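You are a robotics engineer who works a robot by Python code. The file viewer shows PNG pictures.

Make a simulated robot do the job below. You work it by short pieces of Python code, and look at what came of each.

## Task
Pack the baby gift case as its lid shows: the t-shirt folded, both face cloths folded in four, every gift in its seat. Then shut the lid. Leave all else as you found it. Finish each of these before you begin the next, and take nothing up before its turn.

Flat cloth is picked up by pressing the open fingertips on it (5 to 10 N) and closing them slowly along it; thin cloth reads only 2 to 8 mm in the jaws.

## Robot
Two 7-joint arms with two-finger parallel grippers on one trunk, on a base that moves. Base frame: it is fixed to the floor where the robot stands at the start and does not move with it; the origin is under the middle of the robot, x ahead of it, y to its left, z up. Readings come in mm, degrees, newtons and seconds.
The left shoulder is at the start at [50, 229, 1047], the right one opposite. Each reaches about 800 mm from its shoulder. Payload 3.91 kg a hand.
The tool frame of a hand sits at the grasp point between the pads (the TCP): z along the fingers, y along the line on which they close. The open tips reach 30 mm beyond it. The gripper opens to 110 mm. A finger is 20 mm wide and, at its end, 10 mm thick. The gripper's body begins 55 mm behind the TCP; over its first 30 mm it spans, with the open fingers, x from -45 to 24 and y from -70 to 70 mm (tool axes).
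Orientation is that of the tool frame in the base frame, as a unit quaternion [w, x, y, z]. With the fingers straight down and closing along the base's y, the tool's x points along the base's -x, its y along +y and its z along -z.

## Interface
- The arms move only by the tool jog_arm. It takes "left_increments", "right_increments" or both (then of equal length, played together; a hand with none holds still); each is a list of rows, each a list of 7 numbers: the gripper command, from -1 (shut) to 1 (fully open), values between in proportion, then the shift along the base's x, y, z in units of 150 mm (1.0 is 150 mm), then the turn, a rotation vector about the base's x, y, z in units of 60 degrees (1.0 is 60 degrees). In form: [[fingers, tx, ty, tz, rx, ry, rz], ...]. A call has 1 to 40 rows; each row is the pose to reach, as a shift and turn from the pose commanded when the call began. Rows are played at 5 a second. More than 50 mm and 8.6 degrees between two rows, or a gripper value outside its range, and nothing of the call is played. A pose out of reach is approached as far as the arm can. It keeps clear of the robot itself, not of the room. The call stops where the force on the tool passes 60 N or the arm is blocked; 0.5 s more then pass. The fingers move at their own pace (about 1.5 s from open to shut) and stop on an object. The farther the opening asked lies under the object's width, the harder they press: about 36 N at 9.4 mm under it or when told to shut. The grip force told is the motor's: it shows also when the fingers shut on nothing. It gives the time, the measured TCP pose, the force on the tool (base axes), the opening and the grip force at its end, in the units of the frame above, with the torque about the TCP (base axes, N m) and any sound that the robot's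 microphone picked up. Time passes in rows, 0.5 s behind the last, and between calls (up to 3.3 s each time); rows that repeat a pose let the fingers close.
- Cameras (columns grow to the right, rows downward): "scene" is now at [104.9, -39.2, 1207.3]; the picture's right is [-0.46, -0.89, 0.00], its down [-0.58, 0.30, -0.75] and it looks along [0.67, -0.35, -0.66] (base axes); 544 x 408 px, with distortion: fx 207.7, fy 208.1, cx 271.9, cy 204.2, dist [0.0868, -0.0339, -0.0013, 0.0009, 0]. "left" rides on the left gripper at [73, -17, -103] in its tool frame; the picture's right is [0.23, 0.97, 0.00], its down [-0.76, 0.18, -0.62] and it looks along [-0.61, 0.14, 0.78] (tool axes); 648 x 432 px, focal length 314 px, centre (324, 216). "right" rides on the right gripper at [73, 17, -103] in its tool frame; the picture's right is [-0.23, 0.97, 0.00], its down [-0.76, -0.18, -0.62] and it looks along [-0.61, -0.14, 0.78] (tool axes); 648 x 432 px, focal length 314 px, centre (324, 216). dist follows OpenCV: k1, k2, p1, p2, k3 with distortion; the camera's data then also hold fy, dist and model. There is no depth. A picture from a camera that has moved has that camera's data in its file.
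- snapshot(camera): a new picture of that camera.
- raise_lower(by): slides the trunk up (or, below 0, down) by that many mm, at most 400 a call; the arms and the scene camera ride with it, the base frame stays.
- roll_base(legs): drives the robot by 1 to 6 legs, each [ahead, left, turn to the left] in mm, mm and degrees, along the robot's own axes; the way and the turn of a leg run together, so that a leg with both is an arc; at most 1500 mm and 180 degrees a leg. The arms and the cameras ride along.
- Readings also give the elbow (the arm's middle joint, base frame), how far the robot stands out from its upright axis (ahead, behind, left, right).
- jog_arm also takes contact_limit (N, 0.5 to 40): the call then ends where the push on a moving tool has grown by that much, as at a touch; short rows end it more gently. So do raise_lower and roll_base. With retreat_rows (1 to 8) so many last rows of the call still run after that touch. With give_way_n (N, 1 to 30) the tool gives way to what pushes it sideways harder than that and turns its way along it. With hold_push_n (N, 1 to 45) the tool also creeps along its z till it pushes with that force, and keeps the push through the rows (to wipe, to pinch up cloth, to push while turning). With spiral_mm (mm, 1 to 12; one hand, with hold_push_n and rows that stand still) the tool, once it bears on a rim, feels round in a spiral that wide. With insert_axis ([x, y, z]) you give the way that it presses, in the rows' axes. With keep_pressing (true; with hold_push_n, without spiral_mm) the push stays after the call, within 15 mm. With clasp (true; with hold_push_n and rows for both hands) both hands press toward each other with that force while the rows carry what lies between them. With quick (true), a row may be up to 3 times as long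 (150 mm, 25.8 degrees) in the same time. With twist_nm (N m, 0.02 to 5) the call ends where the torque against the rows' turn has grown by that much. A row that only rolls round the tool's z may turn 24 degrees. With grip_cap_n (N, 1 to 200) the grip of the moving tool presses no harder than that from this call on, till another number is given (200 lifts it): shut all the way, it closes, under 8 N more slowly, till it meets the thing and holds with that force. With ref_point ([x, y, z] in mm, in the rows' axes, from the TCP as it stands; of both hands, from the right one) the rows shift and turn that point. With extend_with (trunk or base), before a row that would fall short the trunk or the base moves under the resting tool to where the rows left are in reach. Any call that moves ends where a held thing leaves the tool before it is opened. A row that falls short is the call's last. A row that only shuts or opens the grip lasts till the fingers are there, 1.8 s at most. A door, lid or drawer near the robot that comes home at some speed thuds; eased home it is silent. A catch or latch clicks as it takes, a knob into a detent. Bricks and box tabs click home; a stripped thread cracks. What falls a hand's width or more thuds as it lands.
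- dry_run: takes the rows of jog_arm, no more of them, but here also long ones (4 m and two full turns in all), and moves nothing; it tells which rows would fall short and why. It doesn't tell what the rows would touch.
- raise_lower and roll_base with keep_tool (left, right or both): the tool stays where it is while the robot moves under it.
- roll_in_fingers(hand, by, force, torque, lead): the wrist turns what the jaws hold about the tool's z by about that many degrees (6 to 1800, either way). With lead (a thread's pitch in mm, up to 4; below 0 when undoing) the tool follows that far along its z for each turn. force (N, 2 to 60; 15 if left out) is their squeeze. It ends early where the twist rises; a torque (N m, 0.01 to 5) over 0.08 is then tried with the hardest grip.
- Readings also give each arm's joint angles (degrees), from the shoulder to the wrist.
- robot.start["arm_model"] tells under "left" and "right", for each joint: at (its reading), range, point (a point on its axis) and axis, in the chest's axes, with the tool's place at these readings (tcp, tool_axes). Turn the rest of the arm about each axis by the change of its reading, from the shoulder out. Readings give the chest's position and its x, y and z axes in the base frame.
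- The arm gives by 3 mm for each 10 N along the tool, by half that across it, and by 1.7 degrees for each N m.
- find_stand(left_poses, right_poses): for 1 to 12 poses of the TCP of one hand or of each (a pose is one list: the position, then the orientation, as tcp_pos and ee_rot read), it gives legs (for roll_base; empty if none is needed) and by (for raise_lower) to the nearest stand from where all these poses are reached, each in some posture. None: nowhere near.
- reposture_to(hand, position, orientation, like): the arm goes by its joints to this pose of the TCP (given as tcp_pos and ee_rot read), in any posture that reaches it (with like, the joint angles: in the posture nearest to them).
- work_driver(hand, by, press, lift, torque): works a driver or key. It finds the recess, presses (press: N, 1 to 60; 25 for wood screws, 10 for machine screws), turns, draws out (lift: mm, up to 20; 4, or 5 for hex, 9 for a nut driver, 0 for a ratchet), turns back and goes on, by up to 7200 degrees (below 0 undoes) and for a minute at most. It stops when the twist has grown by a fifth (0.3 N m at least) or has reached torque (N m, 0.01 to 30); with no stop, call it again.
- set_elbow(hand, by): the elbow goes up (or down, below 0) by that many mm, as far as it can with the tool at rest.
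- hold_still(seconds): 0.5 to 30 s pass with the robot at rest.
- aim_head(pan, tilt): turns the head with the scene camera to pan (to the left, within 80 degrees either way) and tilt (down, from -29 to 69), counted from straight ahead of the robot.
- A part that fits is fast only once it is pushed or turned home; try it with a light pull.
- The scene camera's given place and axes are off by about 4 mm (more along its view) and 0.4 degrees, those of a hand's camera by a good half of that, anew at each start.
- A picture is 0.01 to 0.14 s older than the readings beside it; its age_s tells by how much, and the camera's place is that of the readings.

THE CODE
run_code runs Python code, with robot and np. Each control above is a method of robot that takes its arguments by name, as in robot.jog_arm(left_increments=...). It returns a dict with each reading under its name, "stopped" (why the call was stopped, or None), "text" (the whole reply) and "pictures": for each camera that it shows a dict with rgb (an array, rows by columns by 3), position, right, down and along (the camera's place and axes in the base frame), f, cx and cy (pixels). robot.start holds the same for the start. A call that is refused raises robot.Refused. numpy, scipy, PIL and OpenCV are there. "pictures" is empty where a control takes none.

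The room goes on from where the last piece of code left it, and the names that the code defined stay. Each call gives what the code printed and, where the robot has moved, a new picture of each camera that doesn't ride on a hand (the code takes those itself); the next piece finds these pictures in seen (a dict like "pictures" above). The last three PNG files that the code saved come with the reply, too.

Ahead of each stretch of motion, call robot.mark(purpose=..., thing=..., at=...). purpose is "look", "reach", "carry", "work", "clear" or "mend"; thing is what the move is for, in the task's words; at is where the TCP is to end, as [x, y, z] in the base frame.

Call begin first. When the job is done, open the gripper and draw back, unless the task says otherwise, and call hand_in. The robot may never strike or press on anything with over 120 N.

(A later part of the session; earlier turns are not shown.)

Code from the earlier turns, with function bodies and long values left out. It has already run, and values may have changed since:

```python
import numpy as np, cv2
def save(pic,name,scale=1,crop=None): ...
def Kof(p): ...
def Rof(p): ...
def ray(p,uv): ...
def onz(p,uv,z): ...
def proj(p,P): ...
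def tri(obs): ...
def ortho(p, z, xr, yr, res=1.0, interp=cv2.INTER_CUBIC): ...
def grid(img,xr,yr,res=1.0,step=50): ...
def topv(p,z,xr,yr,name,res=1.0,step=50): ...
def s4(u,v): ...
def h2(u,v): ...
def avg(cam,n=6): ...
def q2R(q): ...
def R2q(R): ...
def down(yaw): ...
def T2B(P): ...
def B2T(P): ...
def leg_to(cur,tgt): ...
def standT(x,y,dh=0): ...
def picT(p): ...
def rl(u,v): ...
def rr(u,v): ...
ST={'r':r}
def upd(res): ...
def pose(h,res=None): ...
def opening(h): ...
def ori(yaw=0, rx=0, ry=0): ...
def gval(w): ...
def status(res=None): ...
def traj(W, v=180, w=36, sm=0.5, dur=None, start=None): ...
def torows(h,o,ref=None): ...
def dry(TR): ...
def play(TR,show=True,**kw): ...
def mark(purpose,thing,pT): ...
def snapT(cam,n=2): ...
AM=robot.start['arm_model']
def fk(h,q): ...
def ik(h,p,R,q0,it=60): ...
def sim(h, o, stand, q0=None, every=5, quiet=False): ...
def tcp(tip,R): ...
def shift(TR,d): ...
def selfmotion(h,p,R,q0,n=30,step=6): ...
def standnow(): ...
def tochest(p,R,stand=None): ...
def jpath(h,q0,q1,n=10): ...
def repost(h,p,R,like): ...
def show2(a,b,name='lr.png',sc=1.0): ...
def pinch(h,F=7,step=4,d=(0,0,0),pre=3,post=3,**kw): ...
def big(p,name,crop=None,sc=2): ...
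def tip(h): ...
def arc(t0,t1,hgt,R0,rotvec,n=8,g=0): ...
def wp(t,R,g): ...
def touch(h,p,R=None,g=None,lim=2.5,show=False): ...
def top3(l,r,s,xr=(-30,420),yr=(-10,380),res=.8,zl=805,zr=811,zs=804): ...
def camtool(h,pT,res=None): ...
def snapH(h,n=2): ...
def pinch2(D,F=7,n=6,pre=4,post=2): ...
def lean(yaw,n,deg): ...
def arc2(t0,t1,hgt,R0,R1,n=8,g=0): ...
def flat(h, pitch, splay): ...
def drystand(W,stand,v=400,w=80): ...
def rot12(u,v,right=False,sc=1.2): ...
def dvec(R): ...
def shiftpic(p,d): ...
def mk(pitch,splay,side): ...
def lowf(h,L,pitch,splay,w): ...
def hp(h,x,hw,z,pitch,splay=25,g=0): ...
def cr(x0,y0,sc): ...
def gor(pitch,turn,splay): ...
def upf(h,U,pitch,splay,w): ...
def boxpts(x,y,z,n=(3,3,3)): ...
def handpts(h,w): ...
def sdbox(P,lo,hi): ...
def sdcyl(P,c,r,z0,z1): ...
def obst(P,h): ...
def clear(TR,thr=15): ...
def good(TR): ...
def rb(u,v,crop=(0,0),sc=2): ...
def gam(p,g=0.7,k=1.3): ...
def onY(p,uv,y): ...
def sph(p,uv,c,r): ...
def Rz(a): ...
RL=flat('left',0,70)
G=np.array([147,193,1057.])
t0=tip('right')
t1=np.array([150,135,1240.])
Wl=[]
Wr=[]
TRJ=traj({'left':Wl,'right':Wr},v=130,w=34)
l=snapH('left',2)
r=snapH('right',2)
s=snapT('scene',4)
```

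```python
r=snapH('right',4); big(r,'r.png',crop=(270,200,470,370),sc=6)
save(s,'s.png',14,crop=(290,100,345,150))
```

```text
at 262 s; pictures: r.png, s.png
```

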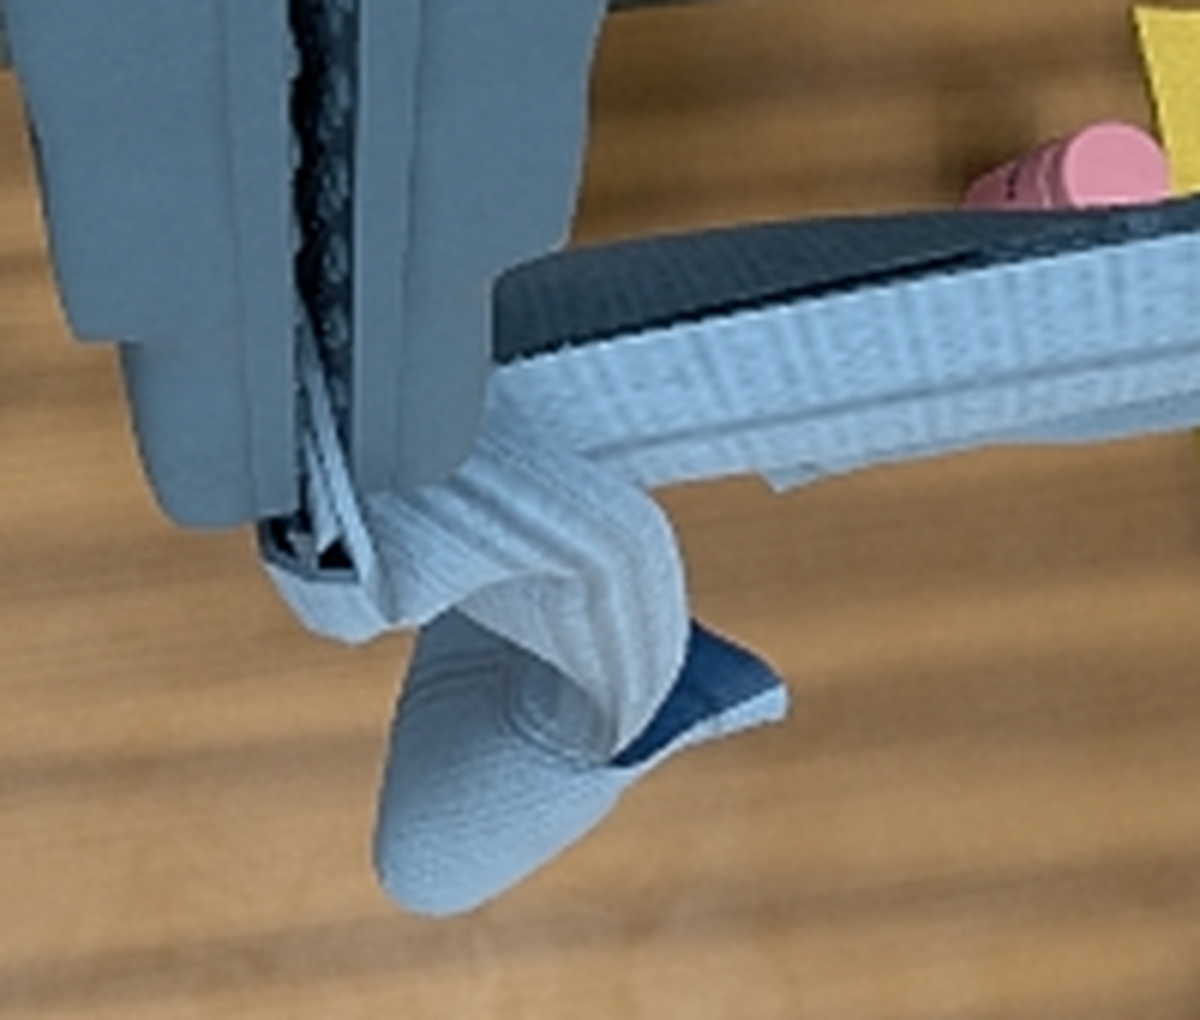

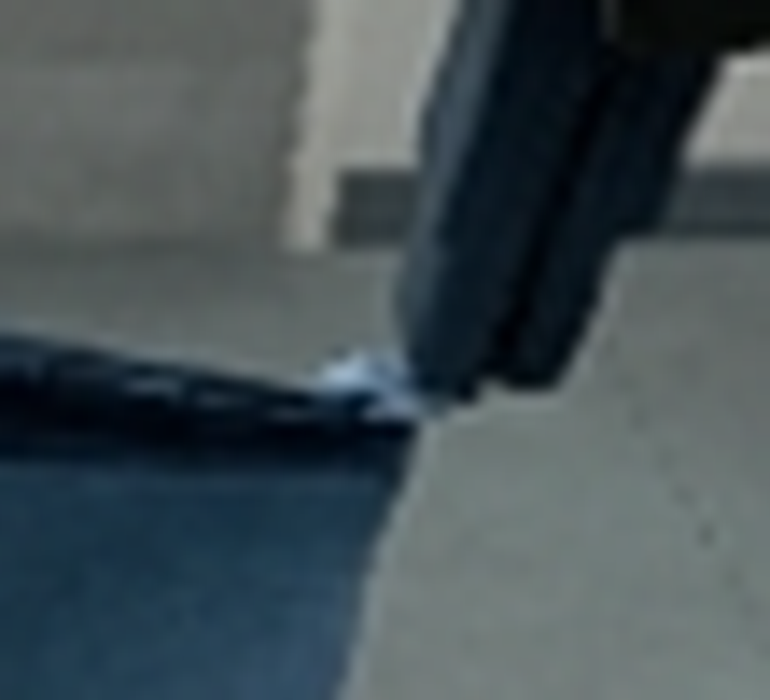

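```python
print(AM['right']['range'])
for yaw in (-265,-285,-300):
    Rr=lean(yaw,(0,-1),10)
    TRJ=traj({'right':[wp([160,128,1238],Rr,0)]},v=130,w=42)
    print(yaw,dvec(Rr).round(2)); good(TRJ)
    q=sim('right',TRJ['right'],standnow(),every=50)
    st=(-408,244,0,1049)
    o=traj({'right':[wp([330,125,1130],Rr,0),wp([200,125,1000],Rr,0),wp([10,125,830],Rr,0)]},start={'right':(tcp([160,128,1038],Rr),Rr,0)})['right']
    sim('right',o,st,q0=q,every=6)
```

```text
[[-66.0, 170.0], [-23.0, 147.0], [-147.0, 147.0], [2.0, 144.0], [-164.0, 164.0], [-115.0, 115.0], [-172.0, 172.0]]
-265 [ 0.    0.17 -0.98]
dry 14 rows: every row is in reach
right 0 [ 138.  134. 1268.] q [129, 26, -111, 86, -74, 75, 53] err 0.0 0.0 elb [-129. -105. 1425.] wr [  60.  127. 1441.]
right 13 [ 160.  123. 1268.] q [123, 16, -116, 55, -47, 91, 118] err 0.0 0.0 elb [ -98.  -57. 1407.] wr [ 160.   90. 1455.]
right 0 [ 167.  123. 1071.] q [122, 15, -116, 50, -47, 93, 116] err 0.0 0.0 elb [ -96.  -46. 1205.] wr [ 167.   90. 1258.]
right 2 [ 211.  122. 1095.] q [114, -4, -120, 8, -46, 107, 99] err 4.6 1.2 elb [ -73.   52. 1167.] wr [ 203.   88. 1280.]
right 3 [ 241.  121. 1112.] q [114, -5, -125, 4, -42, 104, 97] err 43.2 4.1 elb [ -72.   70. 1156.] wr [ 203.  105. 1273.]
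right 4 [ 272.  121. 1128.] q [112, -8, -129, 3, -38, 103, 94] err 41.5 10.9 elb [ -76.   42. 1177.] wr [ 198.   78. 1294.]
right 5 [ 299.  120. 1142.] q [114, -6, -132, 3, -34, 98, 95] err 58.7 15.4 elb [ -80.   32. 1186.] wr [ 196.   74. 1297.]
right 6 [ 310.  120. 1144.] q [114, -5, -134, 3, -32, 96, 95] err 64.6 16.9 elb [ -80.   30. 1188.] wr [ 197.   73. 1295.]
right 7 [ 303.  120. 1132.] q [113, -6, -136, 3, -31, 97, 95] err 58.0 15.2 elb [ -78.   33. 1182.] wr [ 200.   74. 1289.]
right 8 [ 280.  120. 1109.] q [110, -7, -137, 3, -30, 102, 94] err 41.5 10.9 elb [ -73.   42. 1169.] wr [ 206.   77. 1276.]
right 9 [ 255.  120. 1085.] q [109, -8, -138, 3, -29, 105, 94] err 24.7 6.5 elb [ -70.   45. 1161.] wr [ 211.   81. 1262.]
right 10 [ 231.  120. 1061.] q [112, -4, -138, 8, -28, 102, 97] err 7.9 2.1 elb [ -66.   50. 1149.] wr [ 217.   85. 1245.]
right 12 [ 181.  120. 1013.] q [125, 10, -138, 53, -29, 81, 108] err 0.0 0.0 elb [ -97.  -26. 1212.] wr [ 181.   87. 1200.]
right 18 [ 30. 120. 878.] q [131, 26, -141, 107, -49, 48, 134] err 0.0 0.0 elb [-133. -109. 1224.] wr [  30.   87. 1065.]
right 20 [ 10. 120. 860.] q [130, 27, -142, 112, -54, 45, 139] err 0.1 0.0 elb [-133. -114. 1219.] wr [  10.   87. 1047.]
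-285 [ 0.    0.17 -0.98]
dry 17 rows: every row is in reach
right 0 [ 138.  134. 1268.] q [129, 26, -111, 87, -74, 75, 53] err 0.0 0.0 elb [-130. -106. 1425.] wr [  60.  128. 1441.]
right 16 [ 160.  123. 1268.] q [124, 16, -119, 55, -45, 91, 138] err 0.0 0.0 elb [-100.  -55. 1412.] wr [ 160.   90. 1455.]
right 0 [ 167.  123. 1071.] q [123, 14, -119, 50, -45, 92, 136] err 0.0 0.0 elb [ -98.  -44. 1208.] wr [ 167.   90. 1258.]
right 2 [ 211.  122. 1095.] q [114, -4, -122, 8, -44, 107, 119] err 4.6 1.2 elb [ -73.   52. 1167.] wr [ 203.   88. 1280.]
right 3 [ 241.  121. 1112.] q [114, -5, -126, 4, -40, 104, 117] err 43.4 3.9 elb [ -71.   70. 1155.] wr [ 203.  104. 1272.]
right 4 [ 272.  121. 1128.] q [112, -8, -130, 3, -36, 103, 114] err 41.5 10.9 elb [ -76.   42. 1177.] wr [ 198.   78. 1294.]
right 5 [ 299.  120. 1142.] q [114, -6, -133, 3, -34, 98, 115] err 58.7 15.4 elb [ -80.   33. 1186.] wr [ 196.   74. 1297.]
right 6 [ 310.  120. 1144.] q [114, -5, -135, 3, -31, 96, 115] err 64.6 16.9 elb [ -81.   30. 1188.] wr [ 197.   73. 1295.]
right 7 [ 303.  120. 1132.] q [113, -6, -136, 3, -30, 97, 115] err 58.0 15.2 elb [ -78.   34. 1182.] wr [ 200.   74. 1289.]
right 8 [ 280.  120. 1109.] q [110, -7, -138, 3, -29, 102, 114] err 41.5 10.9 elb [ -73.   42. 1169.] wr [ 206.   77. 1276.]
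right 9 [ 255.  120. 1085.] q [109, -8, -138, 3, -29, 105, 114] err 24.7 6.5 elb [ -70.   45. 1161.] wr [ 211.   81. 1262.]
right 10 [ 231.  120. 1061.] q [112, -4, -139, 8, -28, 102, 117] err 7.9 2.1 elb [ -66.   50. 1149.] wr [ 217.   85. 1245.]
right 12 [ 181.  120. 1013.] q [125, 10, -139, 53, -29, 81, 128] err 0.0 0.0 elb [ -97.  -26. 1213.] wr [ 181.   87. 1200.]
right 18 [ 30. 120. 878.] q [131, 26, -141, 107, -49, 48, 154] err 0.0 0.0 elb [-133. -108. 1225.] wr [  30.   87. 1065.]
right 20 [ 10. 120. 860.] q [131, 27, -142, 112, -54, 44, 159] err 0.1 0.0 elb [-133. -113. 1221.] wr [  10.   87. 1047.]
-300 [ 0.    0.17 -0.98]
dry 18 rows: every row is in reach
right 0 [ 138.  134. 1268.] q [129, 26, -111, 87, -74, 75, 54] err 0.0 0.0 elb [-130. -106. 1425.] wr [  59.  128. 1441.]
right 17 [ 160.  123. 1268.] q [125, 15, -120, 55, -43, 90, 152] err 0.0 0.0 elb [-102.  -53. 1415.] wr [ 160.   90. 1455.]
right 0 [ 167.  123. 1071.] q [124, 14, -120, 50, -43, 92, 150] err 0.0 0.0 elb [ -99.  -42. 1211.] wr [ 167.   90. 1258.]
right 2 [ 211.  122. 1095.] q [114, -4, -123, 8, -42, 107, 134] err 4.6 1.2 elb [ -73.   52. 1167.] wr [ 203.   88. 1280.]
right 3 [ 241.  121. 1112.] q [114, -5, -127, 4, -39, 104, 132] err 43.5 3.8 elb [ -71.   70. 1155.] wr [ 204.  104. 1272.]
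right 4 [ 272.  121. 1128.] q [112, -8, -131, 3, -36, 103, 129] err 41.5 10.9 elb [ -76.   42. 1177.] wr [ 198.   78. 1294.]
right 5 [ 299.  120. 1142.] q [114, -6, -133, 3, -33, 98, 130] err 58.7 15.4 elb [ -80.   33. 1186.] wr [ 196.   74. 1297.]
right 6 [ 310.  120. 1144.] q [114, -5, -135, 3, -31, 96, 130] err 64.6 16.9 elb [ -81.   30. 1188.] wr [ 197.   73. 1295.]
right 7 [ 303.  120. 1132.] q [113, -6, -137, 3, -30, 97, 130] err 58.0 15.2 elb [ -78.   34. 1182.] wr [ 200.   74. 1289.]
right 8 [ 280.  120. 1109.] q [110, -7, -138, 3, -29, 102, 129] err 41.5 10.9 elb [ -73.   42. 1169.] wr [ 206.   77. 1276.]
right 9 [ 255.  120. 1085.] q [109, -8, -139, 3, -29, 105, 129] err 24.7 6.5 elb [ -70.   45. 1161.] wr [ 211.   81. 1262.]
right 10 [ 231.  120. 1061.] q [112, -4, -139, 8, -28, 102, 132] err 7.9 2.1 elb [ -66.   50. 1149.] wr [ 217.   85. 1245.]
right 12 [ 181.  120. 1013.] q [125, 10, -139, 53, -29, 81, 143] err 0.0 0.0 elb [ -97.  -26. 1213.] wr [ 181.   87. 1200.]
right 18 [ 30. 120. 878.] q [132, 24, -143, 107, -47, 47, 167] err 0.0 0.0 elb [-135. -102. 1231.] wr [  30.   87. 1065.]
right 20 [ 10. 120. 860.] q [133, 24, -145, 112, -49, 42, 170] err 0.1 0.0 elb [-135. -100. 1232.] wr [  10.   87. 1047.]
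at 262 s; pictures: scene
```

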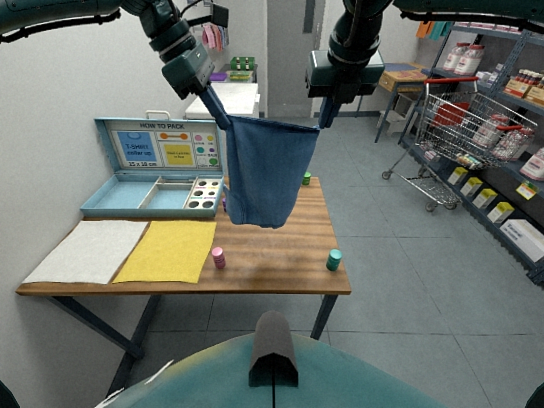

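```python
Rr=lean(-282,(0,-1),8)
TRJ=traj({'right':[wp([165,138,1238],lean(-230,(-1,-1),14),0),wp([175,132,1238],Rr,0)],'left':[wp([160,333,1236],flat('left',6,22),0),wp([175,336,1234],flat('left',8,18),0)]},v=130,w=42)
if good(TRJ):
    clear(TRJ); play(TRJ)
l=snapH('left',2);r=snapH('right',2);s=snapT('scene',4)
show2(l,r,sc=1.2); save(s,'s.png',5,crop=(190,80,380,280))
```

```text
dry 16 rows: every row is in reach
clear right 16 {}
clear left 16 {}
t 265.8 stopped None
left p [ 171.2  344.7 1262. ] z [ 0.13 -0.31 -0.94] y [-0.99  0.   -0.14] F [-0.1 -0.8 -0.4] open 3.1 gf 6.7 elb [-104.  565. 1407.] q [124, 21, -116, 63, -47, 78, -56]
right p [ 175.   127.5 1267.7] z [ 0.    0.14 -0.99] y [-0.98  0.2   0.03] F [ 0.2  0.9 -0.3] open 2.2 gf 35.6 elb [ -90.  -31. 1403.] q [122, 12, -117, 46, -48, 94, 132]
base [-408.  244.] -0.1 chest z 1248.9 out [640.0, 300.0, 400.0, 350.0]
  >> left joints allow a turn about the tool's z of: [120.0, -240.0]
  >> right joints allow a turn about the tool's z of: [50.0, -310.0]
  >> stops so far: 1, the hardest at 68 N
at 266 s; pictures: scene, lr.png, s.png
```

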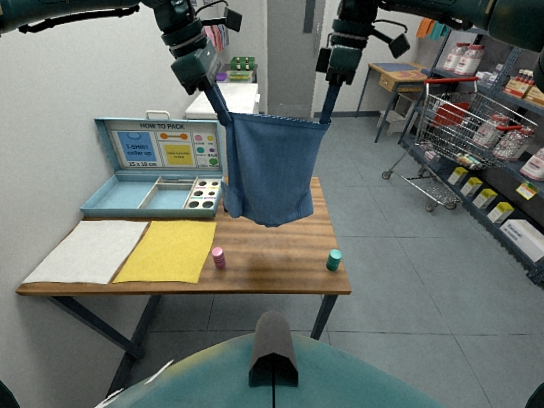

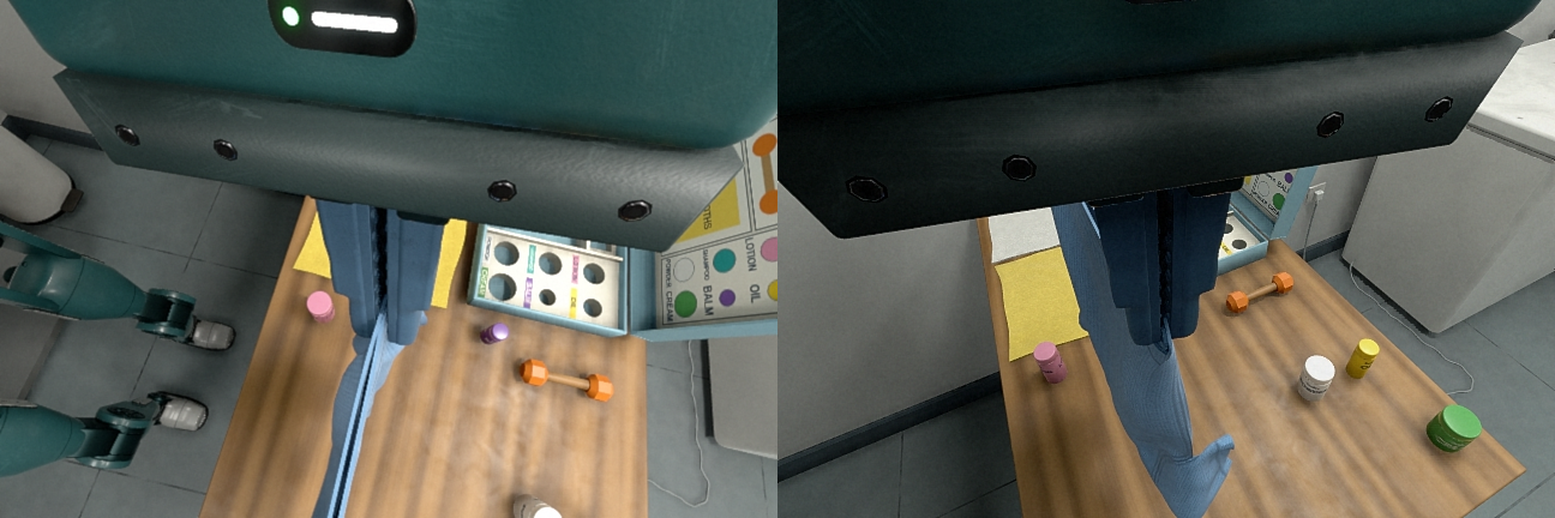

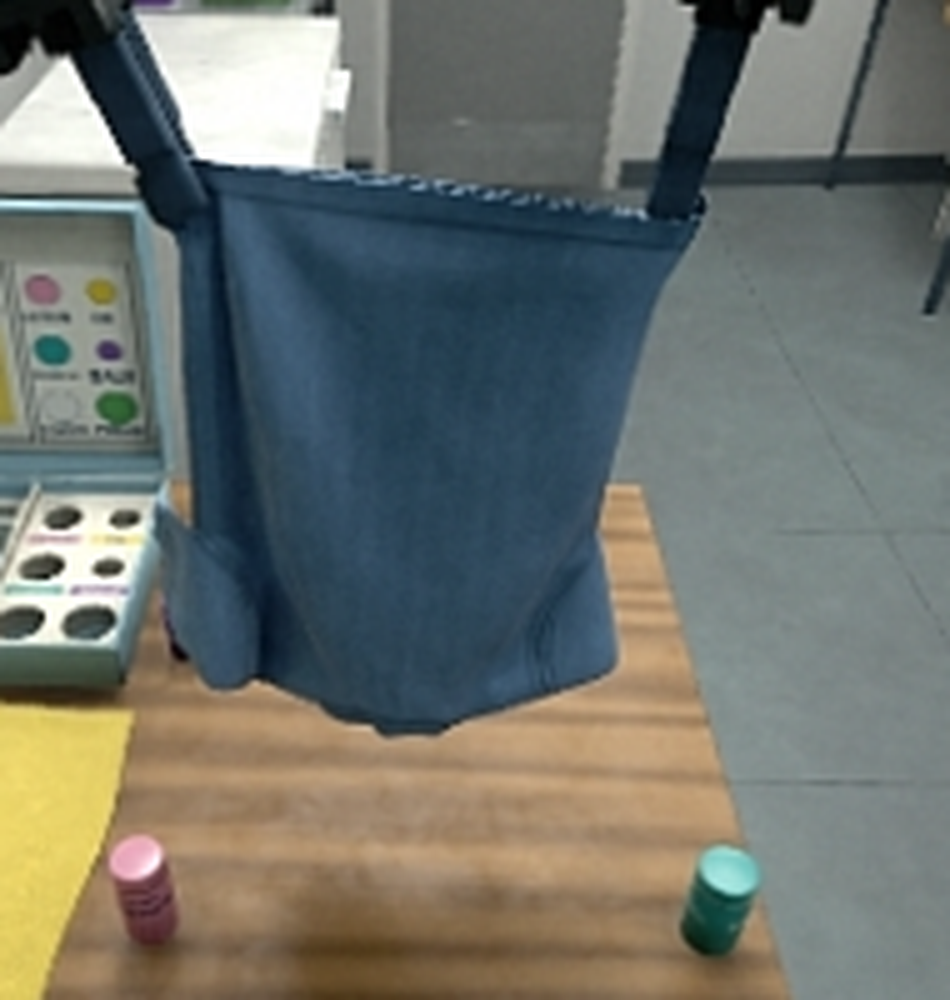

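```python
cur=ST['r']['robot x, y, heading']
mark('mend','t-shirt',[350,345,1262])
res=upd(robot.roll_base(legs=[leg_to(cur,standT(-230,240,0))])); status()
Wl=[wp([362,348,1160],flat('left',8,18),0),wp([335,348,1118],flat('left',8,18),0),wp([60,348,850],flat('left',20,15),0),wp([12,348,816],flat('left',24,15),0)]
Wr=[wp([362,144,1180],lean(-282,(0,-1),8),0),wp([335,144,1138],lean(-282,(0,-1),8),0),wp([50,144,865],lean(-278,(-1,-1),14),0),wp([4,144,826],lean(-275,(-1,-.6),18),0)]
TRJ=traj({'left':Wl,'right':Wr},v=150,w=34)
good(TRJ); clear(TRJ,25); sim('right',TRJ['right'],standnow(),every=6); sim('left',TRJ['left'],standnow(),every=6)
```

```text
t 267.9 stopped None
left p [ 348.4  341.6 1261.8] z [ 0.13 -0.31 -0.94] y [-0.99  0.   -0.14] F [ 0.1 -0.6 -0.6] open 3.1 gf 6.7 elb [  72.  562. 1407.] q [124, 21, -116, 63, -47, 78, -56]
right p [ 352.8  124.  1267.4] z [ 0.    0.14 -0.99] y [-0.98  0.2   0.03] F [ 0.7  0.7 -0.3] open 2.2 gf 36.2 elb [  87.  -36. 1402.] q [122, 12, -117, 46, -48, 94, 132]
base [-228.  235.] 0.2 chest z 1248.9 out [640.0, 300.0, 400.0, 350.0]
  >> stops so far: 1, the hardest at 68 N
dry 23 rows: left hand would fall short: row 20, 21, 22, 23 (row 20: joint 5 at its end (1 is at the shoulder); short by 4.0 mm and 0.0 degrees; another posture of the arm reaches the last pose; with extend_with the robot looks for a place from which the rows are in reach)
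right hand would fall short: row 22, 23 (row 22: joint 5, 7 at its end (1 is at the shoulder); short by 8.0 mm and 1.0 degrees; another posture of the arm reaches the last pose; with extend_with the robot looks for a place from which the rows are in reach)
clear left 23 {('fing', 'table'): (9.1, 23)}
clear right 23 {('fing', 'table'): (15.3, 23)}
right 0 [ 354.  125. 1262.] q [121, 12, -117, 48, -48, 93, 133] err 0.0 0.0 elb [  90.  -37. 1401.] wr [ 353.   99. 1451.]
right 6 [ 307.  140. 1141.] q [119, 22, -122, 78, -54, 71, 146] err 0.0 0.0 elb [  86.  -88. 1382.] wr [ 304.  113. 1329.]
right 12 [ 181.  139. 1023.] q [127, 21, -143, 116, -69, 35, 171] err 0.2 0.1 elb [  67.  -88. 1414.] wr [ 164.  110. 1210.]
right 13 [ 160.  139. 1003.] q [128, 17, -146, 119, -69, 28, 171] err 11.1 3.4 elb [  69.  -70. 1421.] wr [ 147.  114. 1196.]
right 14 [139. 139. 983.] q [127, 16, -146, 121, -72, 25, 171] err 25.4 7.8 elb [  75.  -63. 1416.] wr [ 134.  119. 1183.]
right 15 [119. 139. 964.] q [125, 15, -146, 122, -74, 23, 171] err 37.9 12.0 elb [  82.  -57. 1408.] wr [ 123.  123. 1170.]
right 16 [ 98. 139. 944.] q [121, 16, -146, 123, -79, 22, 171] err 37.9 15.5 elb [  90.  -65. 1389.] wr [ 116.  117. 1151.]
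right 18 [ 55. 139. 905.] q [23, 39, -61, 134, -146, 94, 171] err 0.0 0.0 elb [ -69. -171. 1020.] wr [  23.  107. 1089.]
right 21 [  1. 139. 859.] q [12, 42, -69, 136, -163, 86, 171] err 4.1 3.2 elb [-117. -183. 1013.] wr [ -42.  107. 1041.]
right 22 [ -4. 139. 855.] q [12, 42, -70, 136, -163, 85, 171] err 6.0 4.7 elb [-118. -185. 1014.] wr [ -46.  106. 1038.]
left 0 [ 349.  343. 1255.] q [123, 21, -116, 63, -47, 77, -56] err 0.1 0.0 elb [  73.  563. 1404.] wr [ 325.  402. 1434.]
left 6 [ 304.  357. 1120.] q [119, 31, -124, 90, -57, 55, -47] err 0.0 0.0 elb [  64.  616. 1373.] wr [ 275.  415. 1299.]
left 12 [ 182.  356. 1004.] q [118, 36, -137, 123, -101, 35, -5] err 0.0 0.0 elb [  56.  640. 1357.] wr [ 137.  410. 1180.]
left 18 [ 60. 356. 888.] q [86, 39, -137, 136, -160, 56, 32] err 0.0 0.0 elb [  70.  652. 1217.] wr [  -2.  406. 1060.]
left 20 [ 18. 356. 855.] q [21, 52, -78, 136, -163, 70, -10] err 7.8 6.5 elb [ -87.  702. 1067.] wr [ -40.  408. 1030.]
left 21 [  5. 356. 846.] q [-14, 45, -44, 136, -163, 70, -33] err 15.7 10.0 elb [-172.  698. 1041.] wr [ -54.  423. 1017.]
left 22 [  0. 356. 842.] q [-38, 17, -18, 135, -163, 65, -71] err 16.9 10.0 elb [-373.  485. 1008.] wr [ -78.  429. 1004.]
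at 268 s; pictures: scene
```

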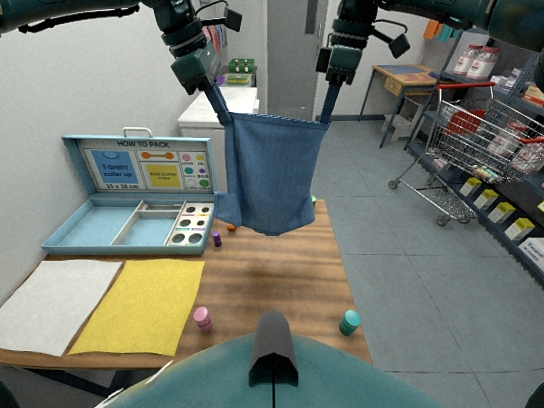

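```python
def layW(pl,pr,dz=0):
    Wl=[wp([335,348,1118+dz],flat('left',6,18),0),wp([60,348,850+dz],flat('left',pl,15),0),wp([14,348,816+dz],flat('left',pl,15),0)]
    Wr=[wp([335,144,1138+dz],lean(-280,(0,-1),8),0),wp([50,144,865+dz],ori(-270,8,-pr),0),wp([6,144,826+dz],ori(-268,8,-pr),0)]
    return {'left':Wl,'right':Wr}
for dz in (80,):
  for pl,pr in ((15,10),(5,0),(-5,-8)):
    print(dz,pl,pr); W=layW(pl,pr,dz); TRJ=traj(W,v=150); good(TRJ)
    for h in W: sim(h,TRJ[h],standnow(),every=9)
```

```text
80 15 10
dry 20 rows: left hand would fall short: row 17, 18, 19, 20 (row 17: joint 4 at its end (1 is at the shoulder); short by 19.0 mm and 0.0 degrees; the last pose is in reach with the trunk moved by -350.0 mm; with extend_with the robot looks for a place from which the rows are in reach)
right hand would fall short: row 18, 19, 20 (row 18: joint 4, 7 at its end (1 is at the shoulder); short by 9.0 mm and 0.0 degrees; the last pose is in reach with the trunk moved by -300.0 mm; with extend_with the robot looks for a place from which the rows are in reach)
left 0 [ 346.  344. 1256.] q [124, 22, -116, 64, -47, 77, -56] err 0.1 0.0 elb [  71.  566. 1405.] wr [ 322.  403. 1435.]
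left 9 [ 186.  356. 1087.] q [128, 39, -132, 121, -75, 44, -23] err 0.0 0.0 elb [  26.  651. 1394.] wr [ 152.  410. 1266.]
left 16 [ 44. 356. 953.] q [103, 38, -138, 143, -142, 52, 31] err 14.7 1.6 elb [  70.  649. 1289.] wr [   8.  405. 1126.]
left 17 [ 24. 356. 937.] q [97, 38, -138, 143, -149, 56, 35] err 23.4 2.6 elb [  75.  647. 1264.] wr [  -7.  404. 1106.]
left 18 [ 12. 356. 928.] q [93, 37, -139, 143, -153, 59, 37] err 27.3 3.1 elb [  76.  645. 1247.] wr [ -18.  404. 1094.]
left 19 [  6. 356. 924.] q [91, 37, -139, 143, -155, 60, 37] err 28.4 3.2 elb [  77.  644. 1240.] wr [ -23.  404. 1090.]
right 0 [ 350.  126. 1264.] q [122, 13, -117, 49, -48, 93, 133] err 0.1 0.0 elb [  88.  -40. 1403.] wr [ 350.  100. 1453.]
right 9 [ 184.  140. 1105.] q [130, 30, -129, 115, -65, 54, 163] err 0.0 0.0 elb [  43. -130. 1418.] wr [ 167.  114. 1293.]
right 12 [ 121.  140. 1046.] q [140, 15, -146, 129, -68, 27, 171] err 9.1 2.5 elb [  30.  -59. 1470.] wr [ 100.  119. 1238.]
right 13 [ 100.  140. 1026.] q [141, 9, -146, 132, -67, 21, 171] err 30.7 7.3 elb [  31.  -30. 1477.] wr [  81.  132. 1228.]
right 16 [ 37. 140. 968.] q [122, 11, -146, 143, 49, -37, 53] err 2.1 0.2 elb [  91.  -35. 1399.] wr [   6.  114. 1153.]
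right 17 [ 18. 140. 950.] q [117, 9, -146, 143, 42, -43, 58] err 11.7 1.1 elb [ 106.  -28. 1371.] wr [  -7.  117. 1134.]
right 18 [  6. 140. 940.] q [112, 9, -146, 143, 39, -47, 60] err 15.6 1.6 elb [ 115.  -25. 1351.] wr [ -17.  118. 1121.]
right 19 [  1. 140. 935.] q [110, 9, -146, 143, 38, -49, 60] err 16.6 1.7 elb [ 118.  -25. 1341.] wr [ -21.  118. 1116.]
80 5 0
dry 20 rows: every row is in reach
left 0 [ 346.  344. 1256.] q [124, 22, -116, 64, -47, 77, -56] err 0.1 0.0 elb [  71.  566. 1405.] wr [ 322.  403. 1436.]
left 9 [ 189.  356. 1087.] q [126, 38, -130, 116, -67, 48, -29] err 0.0 0.0 elb [  32.  649. 1387.] wr [ 171.  410. 1268.]
left 18 [ 17. 356. 929.] q [99, 38, -138, 143, -136, 48, 28] err 0.0 0.0 elb [  73.  649. 1272.] wr [   0.  405. 1111.]
left 19 [ 11. 356. 925.] q [97, 38, -138, 143, -137, 49, 28] err 0.2 0.0 elb [  73.  649. 1266.] wr [  -4.  405. 1108.]
right 0 [ 350.  126. 1264.] q [122, 13, -117, 49, -48, 93, 133] err 0.1 0.0 elb [  88.  -39. 1403.] wr [ 350.  100. 1453.]
right 9 [ 186.  140. 1105.] q [126, 30, -126, 111, -60, 60, 158] err 0.0 0.0 elb [  52. -133. 1403.] wr [ 186.  113. 1294.]
right 14 [  83.  140. 1007.] q [133, 15, -146, 131, -69, 26, 171] err 10.8 3.1 elb [  57.  -57. 1442.] wr [  88.  119. 1200.]
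right 15 [ 63. 140. 987.] q [132, 10, -146, 132, -70, 22, 171] err 27.9 7.1 elb [  63.  -34. 1441.] wr [  74.  129. 1189.]
right 16 [ 42. 140. 968.] q [139, -11, -146, 136, -57, 3, 171] err 73.2 10.0 elb [  35.   78. 1465.] wr [  26.  162. 1177.]
right 18 [ 11. 140. 940.] q [115, 13, -146, 140, 57, -34, 41] err 0.0 0.0 elb [ 106.  -48. 1363.] wr [  11.  113. 1128.]
right 19 [  6. 140. 936.] q [114, 13, -146, 140, 55, -35, 43] err 0.2 0.0 elb [ 109.  -47. 1356.] wr [   6.  113. 1124.]
80 -5 -8
dry 19 rows: every row is in reach
left 0 [ 346.  344. 1256.] q [124, 22, -116, 64, -47, 77, -56] err 0.1 0.0 elb [  71.  566. 1405.] wr [ 322.  403. 1435.]
left 9 [ 181.  356. 1077.] q [123, 38, -129, 114, -62, 51, -32] err 0.0 0.0 elb [  40.  647. 1378.] wr [ 182.  410. 1259.]
left 18 [ 17. 356. 925.] q [101, 37, -139, 137, -115, 40, 14] err 0.2 0.0 elb [  74.  644. 1285.] wr [  32.  405. 1108.]
right 0 [ 350.  127. 1264.] q [122, 13, -117, 49, -48, 93, 133] err 0.1 0.0 elb [  88.  -40. 1403.] wr [ 349.  100. 1452.]
right 9 [ 178.  140. 1095.] q [124, 31, -125, 109, -58, 62, 156] err 0.0 0.0 elb [  59. -133. 1392.] wr [ 193.  113. 1282.]
right 15 [ 49. 140. 970.] q [124, 15, -146, 130, -72, 27, 171] err 7.9 2.4 elb [  84.  -60. 1403.] wr [  80.  117. 1160.]
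right 16 [ 29. 140. 952.] q [121, 13, -146, 131, -74, 24, 171] err 19.4 6.0 elb [  93.  -48. 1392.] wr [  69.  123. 1146.]
right 17 [ 15. 140. 940.] q [119, 12, -146, 131, -76, 23, 171] err 25.7 8.2 elb [  98.  -41. 1384.] wr [  62.  126. 1137.]
right 18 [ 10. 140. 935.] q [118, 11, -146, 131, -77, 22, 171] err 27.6 9.1 elb [ 101.  -40. 1379.] wr [  60.  127. 1133.]
at 272 s; pictures: scene
```

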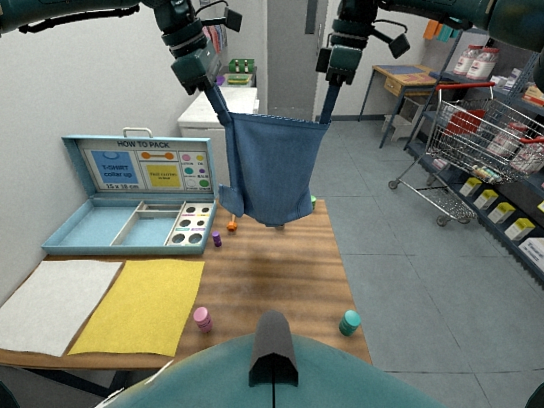

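```python
Wl=[wp([365,348,1165],flat('left',8,18),0),wp([340,348,1118],flat('left',8,18),0),wp([72,348,850],flat('left',8,15),0),wp([26,348,814],flat('left',10,15),0)]
Wr=[wp([365,144,1183],lean(-278,(0,-1),8),0),wp([340,144,1136],lean(-275,(0,-1),8),0),wp([64,144,865],ori(-250,10,-2),0),wp([20,144,826],ori(-245,12,-4),0)]
TRJ=traj({'left':Wl,'right':Wr},v=150,w=34)
good(TRJ); clear(TRJ,25); sim('right',TRJ['right'],standnow(),every=4); sim('left',TRJ['left'],standnow(),every=4)
```

```text
dry 22 rows: every row is in reach
clear left 22 {('fing', 'pink'): (22.6, 19), ('fing', 'table'): (9.2, 22), ('body', 'pink'): (20.9, 22)}
clear right 22 {('fing', 'table'): (15.9, 22)}
right 0 [ 354.  126. 1262.] q [121, 12, -117, 47, -48, 93, 133] err 0.0 0.0 elb [  90.  -37. 1401.] wr [ 354.   99. 1450.]
right 4 [ 346.  140. 1180.] q [117, 16, -119, 61, -51, 81, 133] err 0.0 0.0 elb [  98.  -57. 1377.] wr [ 346.  113. 1368.]
right 8 [ 267.  140. 1094.] q [118, 26, -123, 92, -60, 64, 141] err 0.0 0.0 elb [  82. -110. 1371.] wr [ 265.  112. 1282.]
right 12 [ 183.  139. 1012.] q [115, 29, -130, 112, -75, 49, 151] err 0.0 0.0 elb [  80. -128. 1356.] wr [ 178.  109. 1199.]
right 16 [ 99. 139. 929.] q [103, 30, -134, 125, -107, 44, 171] err 0.0 0.0 elb [  95. -132. 1299.] wr [  93.  107. 1117.]
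right 20 [ 23. 138. 860.] q [71, 40, -120, 131, -138, 60, 171] err 0.0 0.0 elb [  56. -176. 1159.] wr [  11.   99. 1045.]
right 21 [ 18. 138. 855.] q [70, 40, -120, 131, -140, 60, 171] err 0.1 0.0 elb [  52. -177. 1153.] wr [   5.   98. 1041.]
left 0 [ 350.  343. 1255.] q [123, 21, -116, 63, -47, 77, -56] err 0.1 0.0 elb [  73.  563. 1404.] wr [ 325.  402. 1434.]
left 4 [ 342.  357. 1160.] q [118, 27, -120, 76, -52, 64, -54] err 0.0 0.0 elb [  77.  593. 1374.] wr [ 317.  416. 1339.]
left 8 [ 265.  357. 1075.] q [119, 34, -128, 100, -63, 48, -40] err 0.0 0.0 elb [  61.  627. 1367.] wr [ 240.  413. 1255.]
left 12 [184. 356. 994.] q [116, 35, -136, 118, -87, 36, -17] err 0.0 0.0 elb [  63.  635. 1349.] wr [ 158.  410. 1175.]
left 16 [102. 356. 913.] q [101, 36, -138, 128, -125, 38, 14] err 0.0 0.0 elb [  78.  639. 1285.] wr [  77.  406. 1094.]
left 20 [ 26. 356. 847.] q [81, 37, -137, 131, -155, 50, 30] err 0.0 0.0 elb [  71.  644. 1193.] wr [  -5.  405. 1028.]
left 21 [ 21. 356. 843.] q [79, 37, -137, 131, -156, 51, 31] err 0.1 0.0 elb [  68.  646. 1185.] wr [ -11.  405. 1023.]
at 273 s; pictures: scene
```

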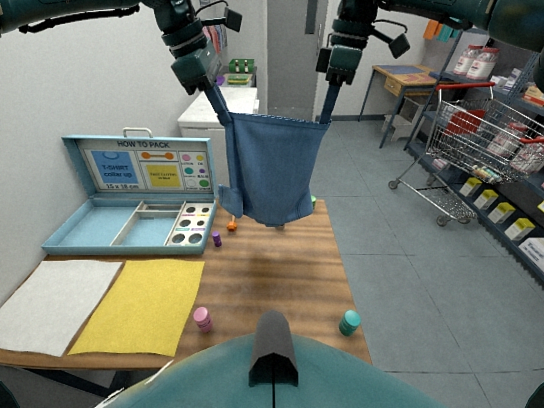

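```python
mark('mend','t-shirt',Wl[-1][0])
play(TRJ)
l=snapH('left',2);r=snapH('right',2);s=snapT('scene',4)
show2(l,r,sc=1.2); topv(s,805,(-30,480),(-10,480),'top.png',res=0.6)
```

```text
t 278.1 stopped None
left p [ 19.6 355.6 843.1] z [ 0.17 -0.26 -0.95] y [-0.98  0.   -0.17] F [-0.3 -0.4 -0.4] open 3.1 gf 6.8 elb [  28.  677. 1147.] q [66, 46, -123, 132, -154, 56, 16]
right p [ 17.8 137.6 855.8] z [ 0.07  0.21 -0.98] y [-0.9  -0.4  -0.15] F [ 0.5  0.6 -0.4] open 2.2 gf 36.0 elb [  27. -189. 1127.] q [61, 43, -111, 131, -140, 65, 165]
base [-227.  235.] 0.2 chest z 1249.0 out [320.0, 300.0, 510.0, 500.0]
  >> left joints allow a turn about the tool's z of: [210.0, -230.0]
  >> right joints allow a turn about the tool's z of: [60.0, -360.0]
  >> stops so far: 1, the hardest at 68 N
at 278 s; pictures: scene, lr.png, top.png
```

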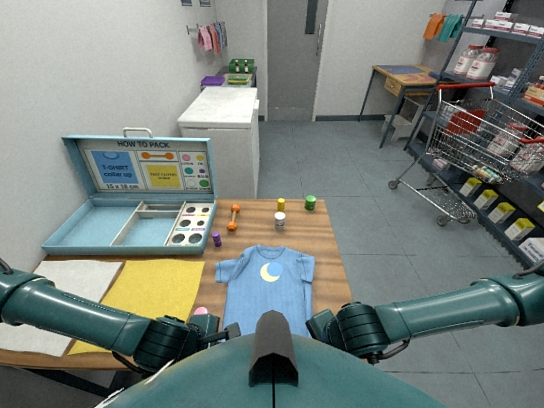

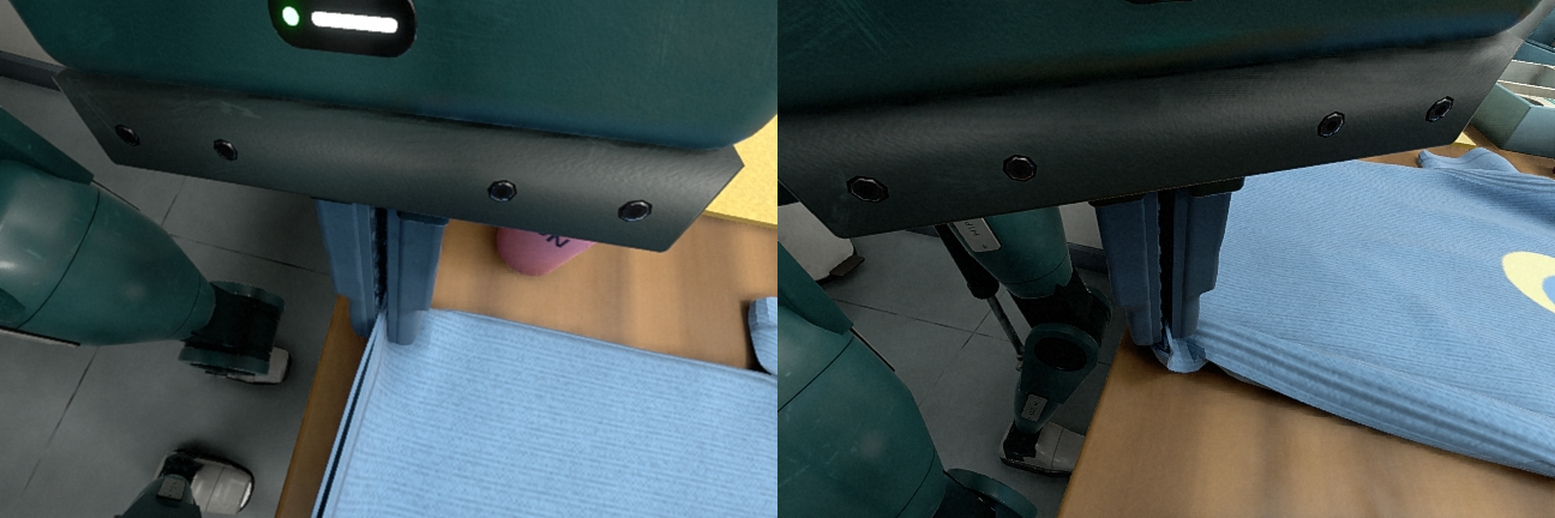

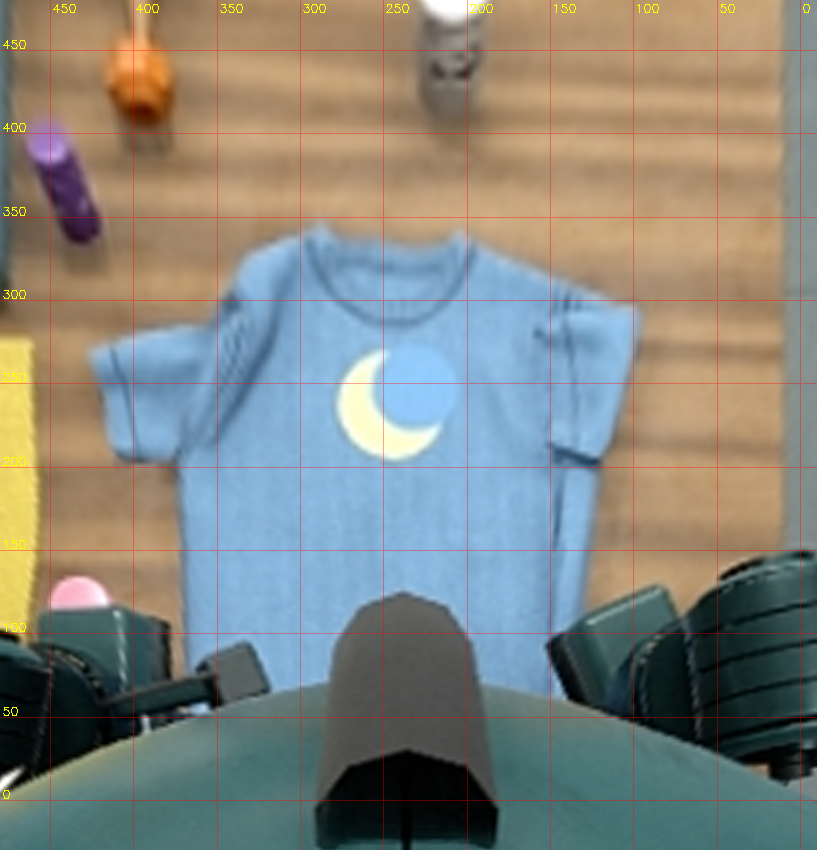

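```python
tl,tr=tip('left'),tip('right'); Rl,Rr=pose('left')[1],pose('right')[1]
Wl=[wp(tl+[-7,0,2],Rl,18),wp(tl+[-8,0,45],Rl,24),wp([40,300,930],ori(130,-10,0),40),wp([35,200,925],ori(180,-12,0),42)]
Wr=[wp(tr+[-3,0,3],Rr,20),wp(tr+[-2,0,45],Rr,26),wp([170,140,945],ori(-210,8,-6),40),wp([290,165,925],ori(-180,5,-10),42)]
TRJ=traj({'left':Wl,'right':Wr},v=[60,110,170,170],w=38,dur=[0.5,None,None,None],sm=0.4)
good(TRJ); clear(TRJ,25); sim('right',TRJ['right'],standnow(),every=4); sim('left',TRJ['left'],standnow(),every=4)
```

```text
dry 19 rows: every row is in reach
clear left 19 {('fing', 'table'): (9.6, 1), ('body', 'pink'): (21.2, 1)}
clear right 19 {('fing', 'table'): (16.4, 1)}
right 0 [ 17. 138. 856.] q [61, 43, -111, 131, -140, 65, 165] err 0.0 0.0 elb [  28. -189. 1126.] wr [   5.   98. 1042.]
right 4 [ 18. 138. 889.] q [64, 44, -109, 136, -136, 68, 165] err 0.0 0.0 elb [  32. -194. 1141.] wr [   5.   98. 1075.]
right 8 [106. 137. 945.] q [94, 38, -120, 127, -111, 57, 139] err 0.0 0.0 elb [  78. -168. 1257.] wr [  90.  105. 1132.]
right 12 [196. 142. 970.] q [99, 33, -119, 111, -97, 57, 102] err 0.3 0.0 elb [  92. -141. 1283.] wr [ 174.  119. 1157.]
right 16 [267. 158. 957.] q [96, 24, -118, 94, -93, 56, 76] err 0.4 0.0 elb [ 112. -102. 1272.] wr [ 236.  141. 1144.]
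right 18 [285. 162. 954.] q [95, 22, -117, 89, -92, 56, 69] err 0.0 0.0 elb [ 116.  -91. 1267.] wr [ 252.  146. 1141.]
left 0 [ 19. 356. 843.] q [66, 45, -123, 132, -154, 56, 16] err 0.0 0.0 elb [  26.  677. 1147.] wr [ -13.  406. 1024.]
left 4 [ 12. 355. 876.] q [70, 47, -122, 138, -150, 60, 18] err 0.0 0.0 elb [  29.  682. 1163.] wr [ -19.  405. 1057.]
left 8 [ 29. 325. 931.] q [75, 40, -109, 138, -127, 70, 38] err 0.0 0.0 elb [  60.  653. 1179.] wr [  14.  363. 1117.]
left 12 [ 39. 280. 958.] q [74, 31, -99, 132, -114, 76, 65] err 0.0 0.0 elb [  86.  611. 1171.] wr [  39.  315. 1145.]
left 16 [ 36. 221. 955.] q [69, 20, -95, 125, -116, 81, 98] err 0.0 0.0 elb [  99.  554. 1139.] wr [  36.  259. 1141.]
left 18 [ 35. 206. 954.] q [67, 17, -94, 123, -117, 82, 106] err 0.0 0.0 elb [ 100.  539. 1131.] wr [  35.  246. 1140.]
at 278 s; pictures: scene
```

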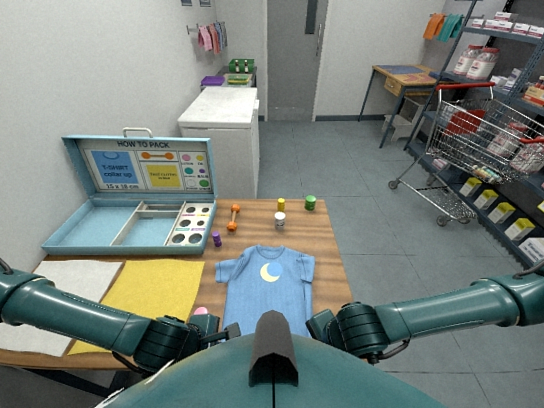

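```python
mark('clear','t-shirt',Wr[-1][0])
play(TRJ)
l=snapH('left',2);r=snapH('right',2);s=snapT('scene',4)
show2(l,r,sc=1.2); top3(l,r,None,xr=(-30,400),yr=(40,440),res=0.55)
```

```text
t 287.2 stopped None
left p [ 34.9 206.  954. ] z [-0.01 -0.21 -0.98] y [ 0.   -0.98  0.21] F [-0.4  0.5 -0.3] open 41.9 gf 0.0 elb [  98.  540. 1124.] q [66, 17, -92, 123, -117, 83, 106]
right p [284.7 162.3 954.5] z [ 0.18  0.09 -0.98] y [ 0.02 -1.   -0.09] F [ 0.1  0.  -0.1] open 41.5 gf 0.0 elb [ 107. -108. 1211.] q [83, 26, -100, 89, -103, 68, 66]
base [-227.  235.] 0.2 chest z 1248.4 out [590.0, 300.0, 360.0, 410.0]
  >> left joints allow a turn about the tool's z of: [300.0, -90.0]
  >> right joints allow a turn about the tool's z of: [110.0, -240.0]
  >> stops so far: 1, the hardest at 68 N
at 287 s; pictures: scene, lr.png, top.png
```

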